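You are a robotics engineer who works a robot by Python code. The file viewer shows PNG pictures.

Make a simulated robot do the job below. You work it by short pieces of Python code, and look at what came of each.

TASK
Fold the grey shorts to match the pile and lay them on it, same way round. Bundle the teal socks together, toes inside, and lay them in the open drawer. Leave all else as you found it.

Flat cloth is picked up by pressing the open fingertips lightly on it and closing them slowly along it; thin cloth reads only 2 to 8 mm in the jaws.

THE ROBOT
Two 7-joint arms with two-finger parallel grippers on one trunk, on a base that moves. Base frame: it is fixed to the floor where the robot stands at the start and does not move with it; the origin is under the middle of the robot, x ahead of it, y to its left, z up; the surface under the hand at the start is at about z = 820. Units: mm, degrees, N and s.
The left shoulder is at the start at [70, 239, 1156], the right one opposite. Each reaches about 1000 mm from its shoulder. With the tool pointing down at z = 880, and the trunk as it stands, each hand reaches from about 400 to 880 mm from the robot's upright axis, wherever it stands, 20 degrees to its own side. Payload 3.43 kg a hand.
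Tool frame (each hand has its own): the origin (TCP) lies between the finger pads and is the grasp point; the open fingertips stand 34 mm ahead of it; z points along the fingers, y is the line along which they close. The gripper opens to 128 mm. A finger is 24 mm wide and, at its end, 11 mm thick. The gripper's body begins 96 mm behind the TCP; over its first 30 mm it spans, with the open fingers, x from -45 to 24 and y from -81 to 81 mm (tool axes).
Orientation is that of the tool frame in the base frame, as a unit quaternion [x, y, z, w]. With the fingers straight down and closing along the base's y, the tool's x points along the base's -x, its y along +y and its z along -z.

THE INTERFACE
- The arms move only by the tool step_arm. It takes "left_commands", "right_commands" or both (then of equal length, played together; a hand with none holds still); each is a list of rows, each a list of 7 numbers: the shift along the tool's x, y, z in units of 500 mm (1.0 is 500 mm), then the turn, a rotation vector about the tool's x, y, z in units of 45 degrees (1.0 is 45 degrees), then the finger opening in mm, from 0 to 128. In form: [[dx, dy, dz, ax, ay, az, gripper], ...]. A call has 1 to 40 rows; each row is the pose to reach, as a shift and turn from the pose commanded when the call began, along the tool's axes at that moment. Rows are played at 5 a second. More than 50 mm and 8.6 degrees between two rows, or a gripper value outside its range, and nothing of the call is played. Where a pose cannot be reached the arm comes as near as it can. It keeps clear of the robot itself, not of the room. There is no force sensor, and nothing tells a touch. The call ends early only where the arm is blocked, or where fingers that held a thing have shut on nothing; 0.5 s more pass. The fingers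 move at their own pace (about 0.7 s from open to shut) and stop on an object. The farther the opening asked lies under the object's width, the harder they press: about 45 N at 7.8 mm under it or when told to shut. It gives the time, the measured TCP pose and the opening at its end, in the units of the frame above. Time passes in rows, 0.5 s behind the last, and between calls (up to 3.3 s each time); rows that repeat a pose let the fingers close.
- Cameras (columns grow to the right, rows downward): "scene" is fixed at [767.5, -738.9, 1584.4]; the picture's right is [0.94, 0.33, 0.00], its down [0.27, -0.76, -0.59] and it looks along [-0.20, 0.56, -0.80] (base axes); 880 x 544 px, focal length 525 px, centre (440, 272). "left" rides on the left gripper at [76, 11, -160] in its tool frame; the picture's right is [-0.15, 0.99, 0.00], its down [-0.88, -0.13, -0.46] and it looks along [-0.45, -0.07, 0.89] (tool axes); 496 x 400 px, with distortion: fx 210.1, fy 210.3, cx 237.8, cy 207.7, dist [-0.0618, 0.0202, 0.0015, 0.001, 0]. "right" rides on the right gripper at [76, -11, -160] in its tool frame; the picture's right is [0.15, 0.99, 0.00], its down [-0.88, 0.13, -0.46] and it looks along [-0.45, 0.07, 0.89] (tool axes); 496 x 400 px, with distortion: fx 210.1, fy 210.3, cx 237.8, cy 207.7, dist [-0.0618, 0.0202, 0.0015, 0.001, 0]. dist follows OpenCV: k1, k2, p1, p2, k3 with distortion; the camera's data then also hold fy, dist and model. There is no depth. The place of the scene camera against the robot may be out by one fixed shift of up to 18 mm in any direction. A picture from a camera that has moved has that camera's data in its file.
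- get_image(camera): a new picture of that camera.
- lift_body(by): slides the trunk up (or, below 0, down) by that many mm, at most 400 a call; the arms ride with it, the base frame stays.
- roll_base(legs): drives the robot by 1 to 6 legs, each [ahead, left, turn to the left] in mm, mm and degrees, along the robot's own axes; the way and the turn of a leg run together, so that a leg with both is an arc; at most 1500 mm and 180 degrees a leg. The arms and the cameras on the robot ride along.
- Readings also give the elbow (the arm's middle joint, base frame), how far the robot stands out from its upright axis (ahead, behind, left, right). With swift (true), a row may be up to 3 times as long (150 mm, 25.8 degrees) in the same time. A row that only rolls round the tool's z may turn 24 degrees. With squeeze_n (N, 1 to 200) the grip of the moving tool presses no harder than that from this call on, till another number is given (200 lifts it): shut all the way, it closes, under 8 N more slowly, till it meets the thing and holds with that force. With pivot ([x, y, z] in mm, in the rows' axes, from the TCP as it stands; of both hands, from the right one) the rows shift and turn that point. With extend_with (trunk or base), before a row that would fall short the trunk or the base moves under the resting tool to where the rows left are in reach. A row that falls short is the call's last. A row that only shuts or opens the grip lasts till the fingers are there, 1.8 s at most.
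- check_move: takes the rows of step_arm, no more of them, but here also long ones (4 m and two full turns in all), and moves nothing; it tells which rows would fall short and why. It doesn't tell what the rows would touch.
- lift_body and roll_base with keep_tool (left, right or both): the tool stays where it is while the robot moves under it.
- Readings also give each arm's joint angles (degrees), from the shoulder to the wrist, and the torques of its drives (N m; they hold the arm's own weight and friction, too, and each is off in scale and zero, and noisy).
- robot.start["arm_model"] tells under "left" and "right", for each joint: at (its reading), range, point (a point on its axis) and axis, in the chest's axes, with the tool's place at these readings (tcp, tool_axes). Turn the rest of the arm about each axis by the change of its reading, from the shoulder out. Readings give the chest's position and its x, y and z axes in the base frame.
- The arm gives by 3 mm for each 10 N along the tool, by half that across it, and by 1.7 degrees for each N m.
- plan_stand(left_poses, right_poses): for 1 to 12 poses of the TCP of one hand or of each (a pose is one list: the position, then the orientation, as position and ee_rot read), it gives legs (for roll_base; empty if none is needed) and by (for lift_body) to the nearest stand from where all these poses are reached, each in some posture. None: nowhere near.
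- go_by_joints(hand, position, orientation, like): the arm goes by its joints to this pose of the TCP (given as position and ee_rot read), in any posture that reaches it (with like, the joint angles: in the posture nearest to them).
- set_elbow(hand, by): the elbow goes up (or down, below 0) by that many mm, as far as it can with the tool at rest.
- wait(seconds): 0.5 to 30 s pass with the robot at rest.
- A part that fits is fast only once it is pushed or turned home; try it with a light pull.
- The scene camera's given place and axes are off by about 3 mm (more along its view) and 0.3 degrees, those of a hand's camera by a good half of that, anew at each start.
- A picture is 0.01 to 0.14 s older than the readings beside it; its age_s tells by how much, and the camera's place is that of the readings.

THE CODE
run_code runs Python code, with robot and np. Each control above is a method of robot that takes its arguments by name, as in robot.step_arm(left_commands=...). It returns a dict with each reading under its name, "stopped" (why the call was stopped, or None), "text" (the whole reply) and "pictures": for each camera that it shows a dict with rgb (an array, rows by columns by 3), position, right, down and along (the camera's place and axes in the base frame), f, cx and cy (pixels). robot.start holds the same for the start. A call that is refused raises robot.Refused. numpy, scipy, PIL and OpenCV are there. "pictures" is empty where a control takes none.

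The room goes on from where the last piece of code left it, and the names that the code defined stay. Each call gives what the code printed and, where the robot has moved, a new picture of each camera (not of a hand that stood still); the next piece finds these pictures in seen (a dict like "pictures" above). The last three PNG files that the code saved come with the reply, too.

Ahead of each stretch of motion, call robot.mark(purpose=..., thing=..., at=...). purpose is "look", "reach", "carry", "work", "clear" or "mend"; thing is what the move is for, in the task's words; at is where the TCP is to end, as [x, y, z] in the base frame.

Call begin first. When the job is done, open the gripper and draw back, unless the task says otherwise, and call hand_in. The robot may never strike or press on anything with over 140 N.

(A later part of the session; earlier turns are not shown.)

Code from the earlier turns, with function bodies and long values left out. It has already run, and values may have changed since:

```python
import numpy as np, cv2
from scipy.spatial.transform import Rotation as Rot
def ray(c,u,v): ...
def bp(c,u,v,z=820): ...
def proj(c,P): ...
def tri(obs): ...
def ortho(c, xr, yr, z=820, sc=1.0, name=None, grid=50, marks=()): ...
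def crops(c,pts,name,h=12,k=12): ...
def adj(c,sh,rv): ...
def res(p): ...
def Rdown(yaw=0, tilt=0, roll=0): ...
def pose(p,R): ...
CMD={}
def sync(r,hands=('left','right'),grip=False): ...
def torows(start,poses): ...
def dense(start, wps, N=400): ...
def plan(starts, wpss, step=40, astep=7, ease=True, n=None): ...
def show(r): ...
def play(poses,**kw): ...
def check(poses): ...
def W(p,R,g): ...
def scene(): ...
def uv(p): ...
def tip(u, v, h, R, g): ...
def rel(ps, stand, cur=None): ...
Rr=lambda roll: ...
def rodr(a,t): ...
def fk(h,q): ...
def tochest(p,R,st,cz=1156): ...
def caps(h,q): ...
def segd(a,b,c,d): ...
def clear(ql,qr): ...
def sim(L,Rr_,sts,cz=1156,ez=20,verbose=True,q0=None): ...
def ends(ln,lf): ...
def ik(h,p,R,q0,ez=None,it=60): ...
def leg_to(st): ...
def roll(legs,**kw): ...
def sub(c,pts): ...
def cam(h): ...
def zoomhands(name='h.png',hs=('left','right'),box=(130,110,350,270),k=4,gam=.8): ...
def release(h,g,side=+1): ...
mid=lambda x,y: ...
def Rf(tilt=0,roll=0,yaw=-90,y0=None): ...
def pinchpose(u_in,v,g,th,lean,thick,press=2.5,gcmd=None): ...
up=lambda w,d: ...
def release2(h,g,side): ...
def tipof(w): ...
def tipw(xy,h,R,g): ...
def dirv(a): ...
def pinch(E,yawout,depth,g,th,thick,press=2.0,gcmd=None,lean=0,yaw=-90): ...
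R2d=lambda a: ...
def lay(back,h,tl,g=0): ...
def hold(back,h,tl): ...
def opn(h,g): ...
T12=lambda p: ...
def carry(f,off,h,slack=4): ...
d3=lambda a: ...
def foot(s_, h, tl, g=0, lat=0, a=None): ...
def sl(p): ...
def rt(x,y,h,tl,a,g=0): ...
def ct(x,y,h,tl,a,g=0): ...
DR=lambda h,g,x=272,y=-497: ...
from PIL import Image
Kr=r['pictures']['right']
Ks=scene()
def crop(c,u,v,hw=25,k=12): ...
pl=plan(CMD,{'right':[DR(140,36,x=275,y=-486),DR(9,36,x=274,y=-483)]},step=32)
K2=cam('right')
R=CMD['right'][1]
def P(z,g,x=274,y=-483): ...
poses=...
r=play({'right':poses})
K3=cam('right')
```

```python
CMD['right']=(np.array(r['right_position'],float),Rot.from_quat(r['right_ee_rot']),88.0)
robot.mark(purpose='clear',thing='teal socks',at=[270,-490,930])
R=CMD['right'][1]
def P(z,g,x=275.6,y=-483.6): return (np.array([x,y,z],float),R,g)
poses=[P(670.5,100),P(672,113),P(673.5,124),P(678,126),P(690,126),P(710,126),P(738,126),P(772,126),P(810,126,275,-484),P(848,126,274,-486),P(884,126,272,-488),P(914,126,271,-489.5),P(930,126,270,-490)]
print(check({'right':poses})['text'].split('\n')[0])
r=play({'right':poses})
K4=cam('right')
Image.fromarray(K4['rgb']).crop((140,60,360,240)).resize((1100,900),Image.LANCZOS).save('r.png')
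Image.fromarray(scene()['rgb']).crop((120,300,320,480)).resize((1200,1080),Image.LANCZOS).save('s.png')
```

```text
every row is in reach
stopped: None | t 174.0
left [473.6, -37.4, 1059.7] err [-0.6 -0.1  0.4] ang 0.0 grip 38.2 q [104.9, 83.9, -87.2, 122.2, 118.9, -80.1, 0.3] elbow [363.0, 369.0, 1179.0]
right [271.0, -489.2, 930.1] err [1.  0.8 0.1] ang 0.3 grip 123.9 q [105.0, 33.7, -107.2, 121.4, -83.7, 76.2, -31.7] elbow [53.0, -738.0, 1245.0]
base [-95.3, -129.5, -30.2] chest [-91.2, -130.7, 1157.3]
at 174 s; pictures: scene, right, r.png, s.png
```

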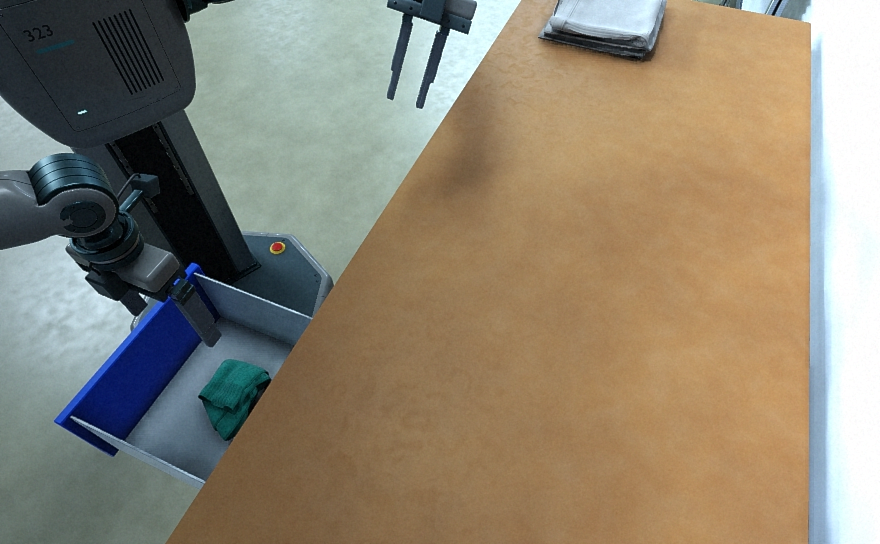

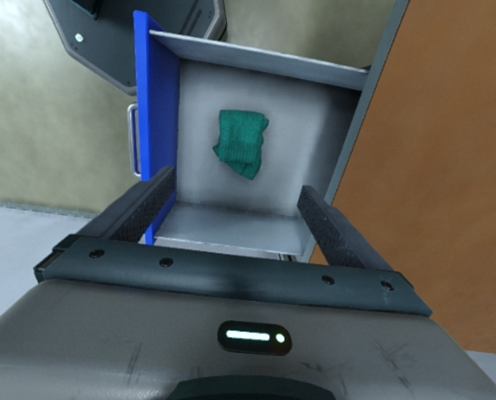

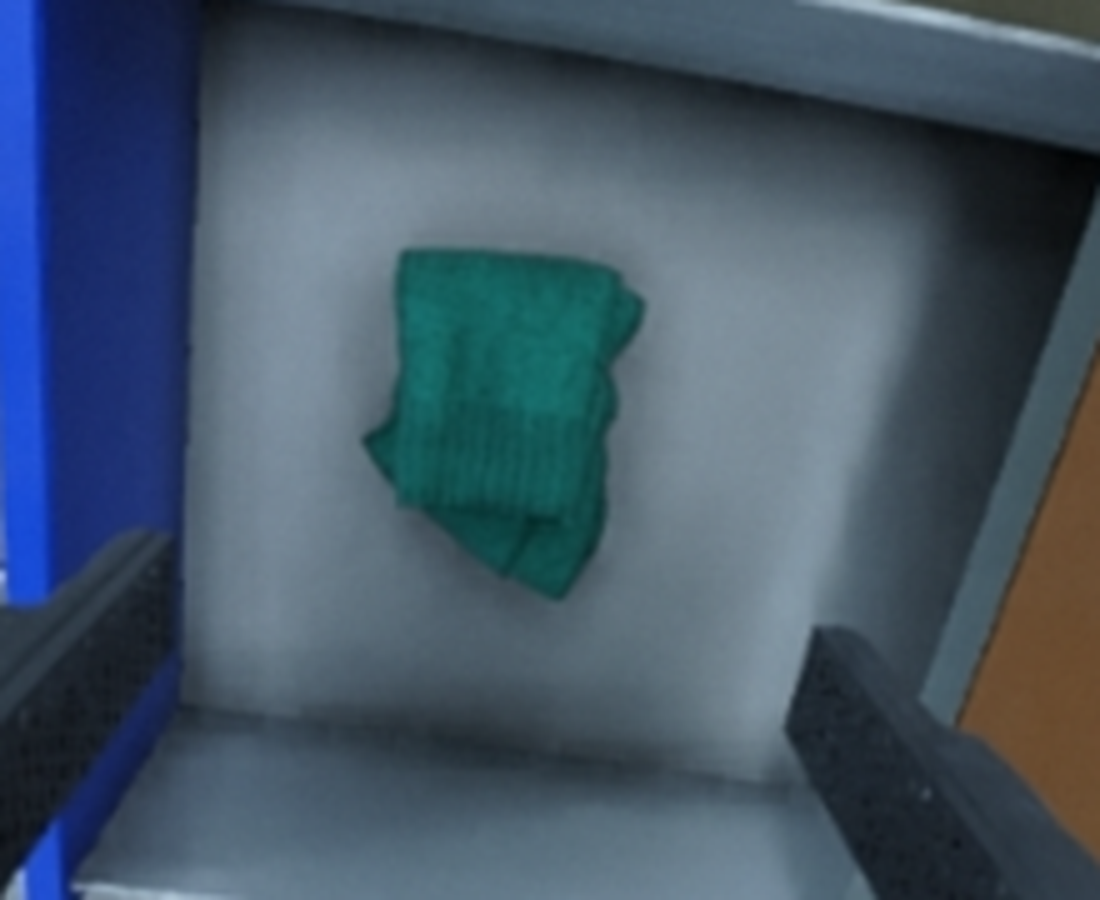

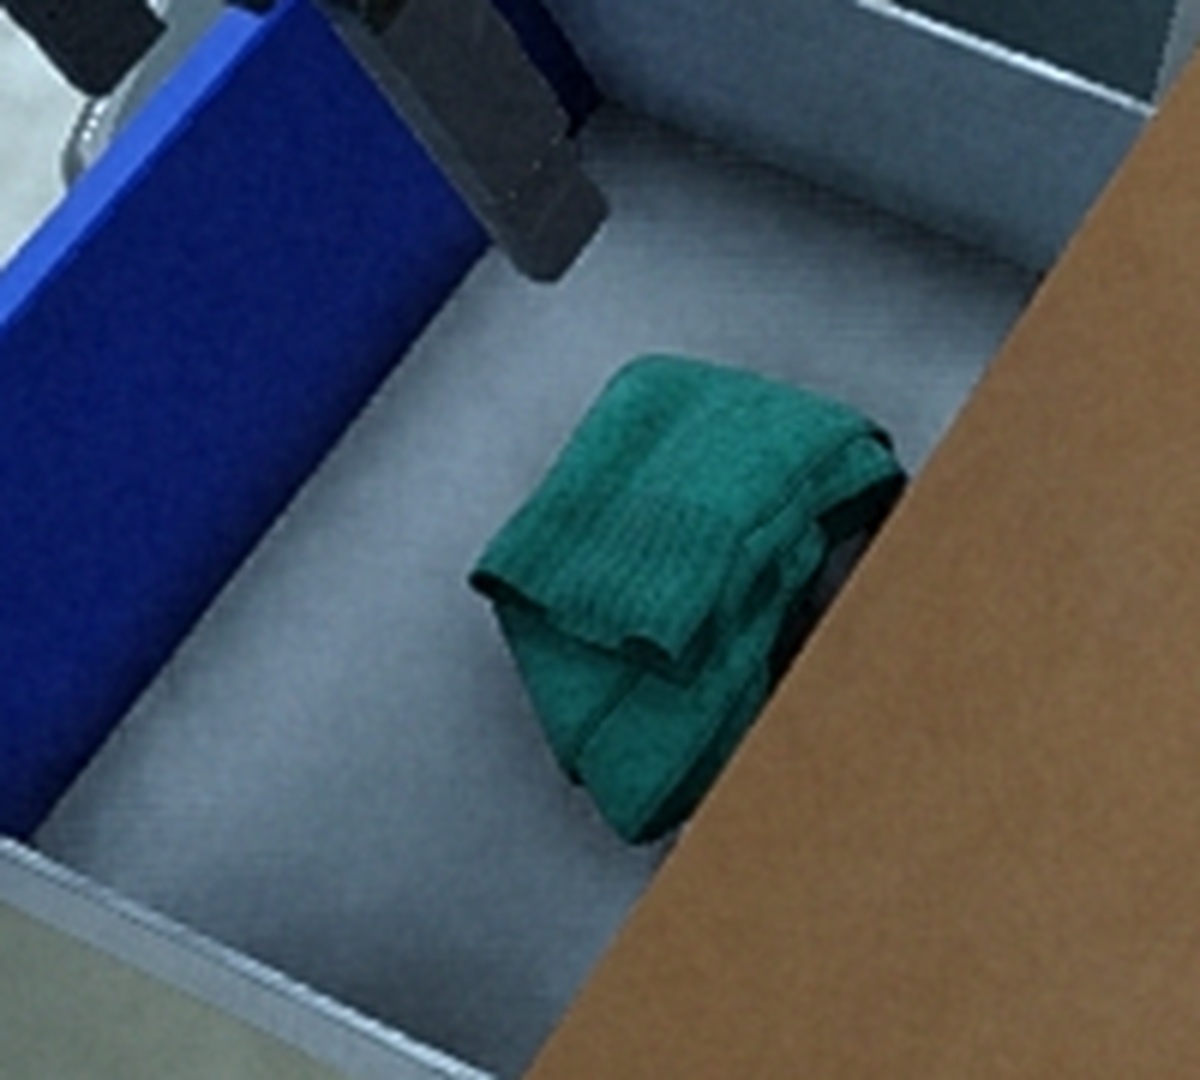

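```python
s0=robot.start['pictures']['scene']['rgb']; s1=scene()['rgb']
M=Image.new('RGB',(1760,544)); M.paste(Image.fromarray(s0),(0,0)); M.paste(Image.fromarray(s1),(880,0)); M.save('cmp.png')
M=Image.new('RGB',(1600,1160))
for i,s in enumerate((s0,s1)):
    M.paste(Image.fromarray(s).crop((510,0,710,90)).resize((800,360),Image.LANCZOS),(800*i,0))
    M.paste(Image.fromarray(s).crop((40,240,320,520)).resize((800,800),Image.LANCZOS),(800*i,360))
M.save('cmp2.png')
ortho(K4,(180,380),(-620,-380),z=660,sc=4,name='o.png');
```

```text
at 174 s; pictures: cmp.png, cmp2.png, o.png
```

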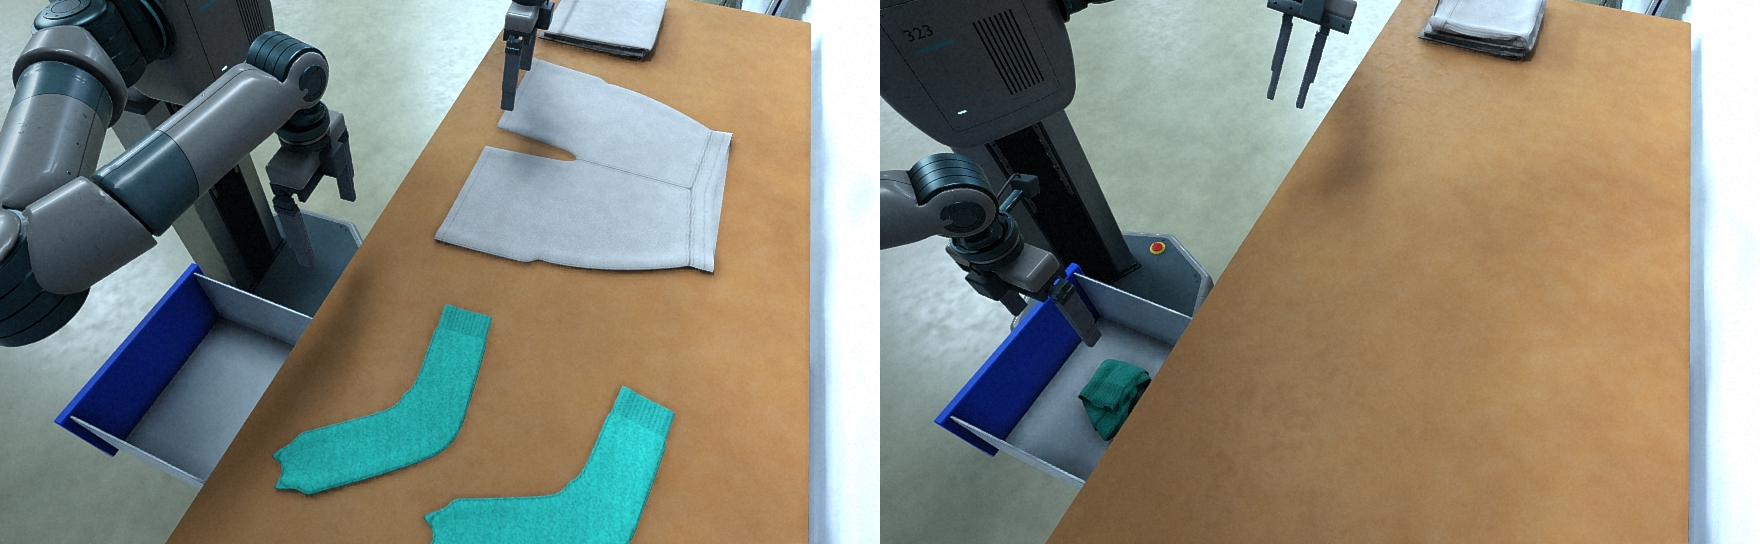

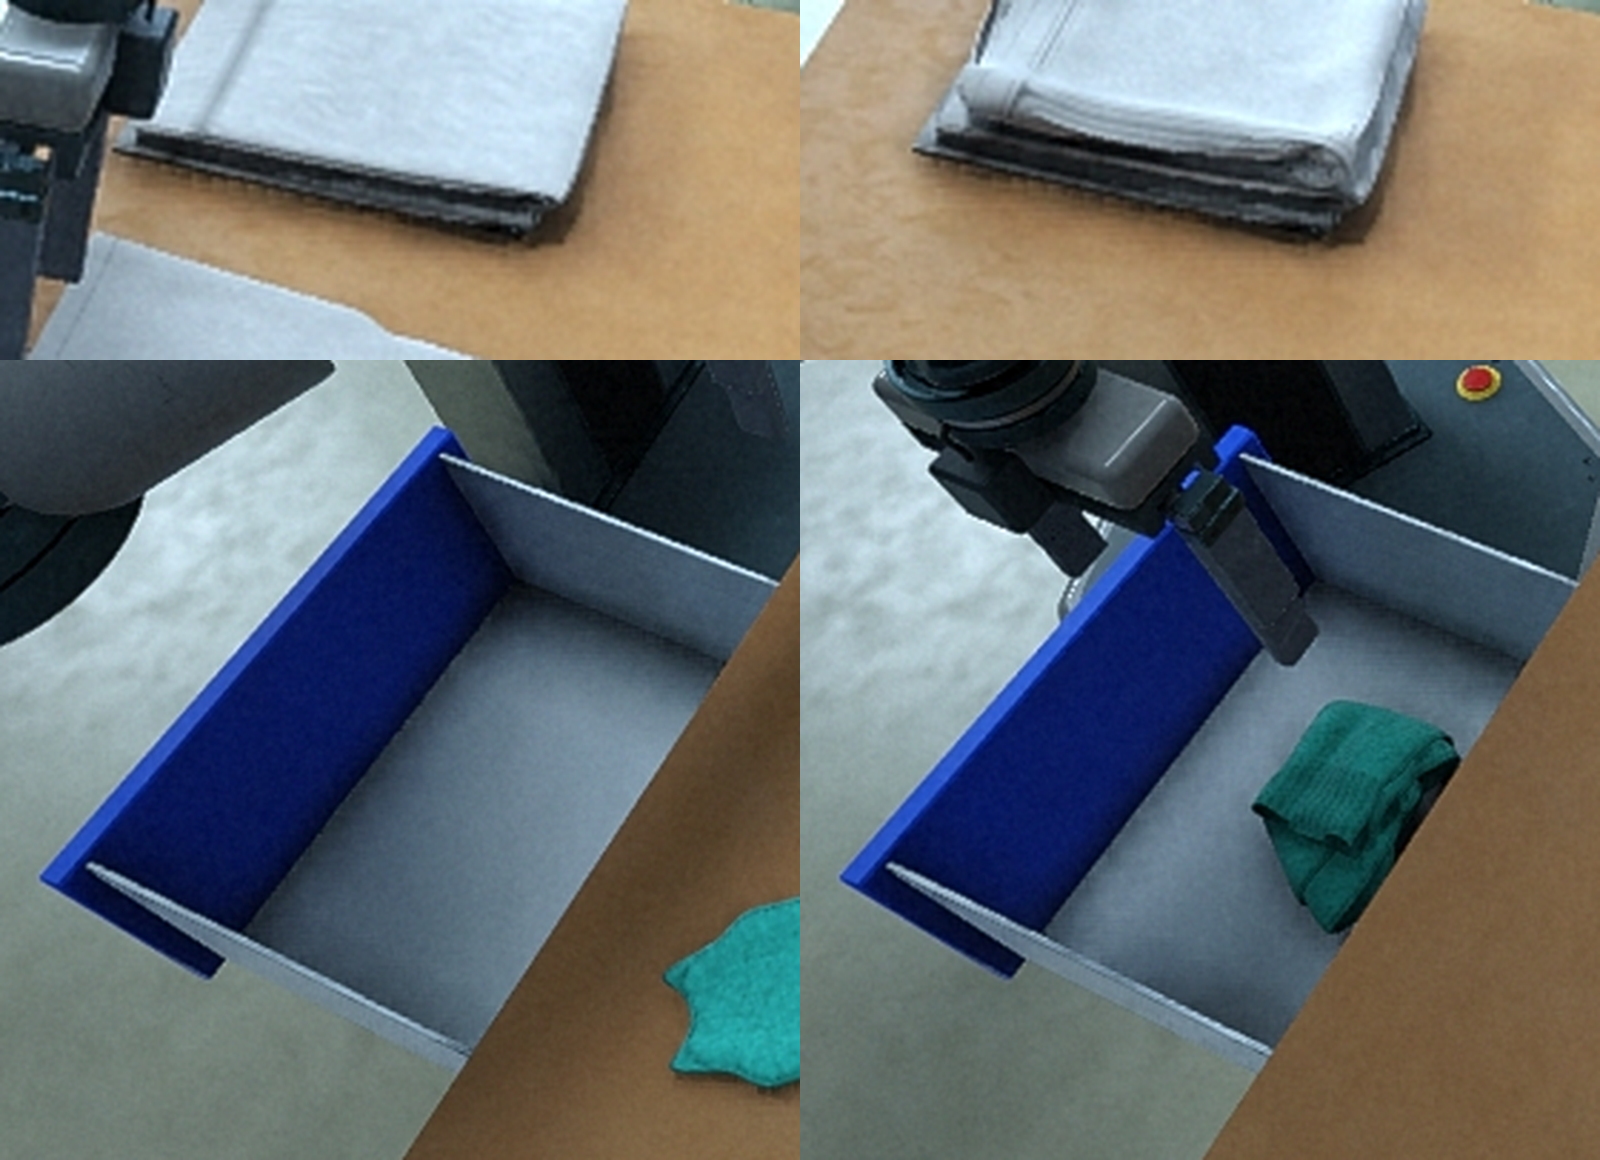

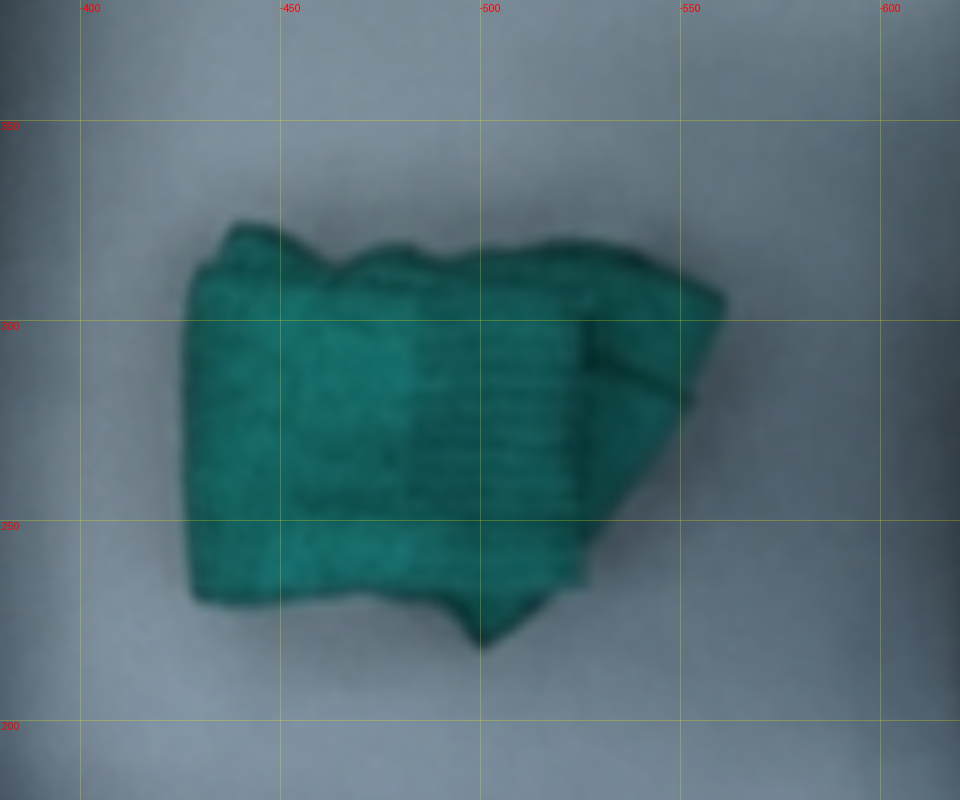

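Request:
hand_in()

```text
Handed in.
```

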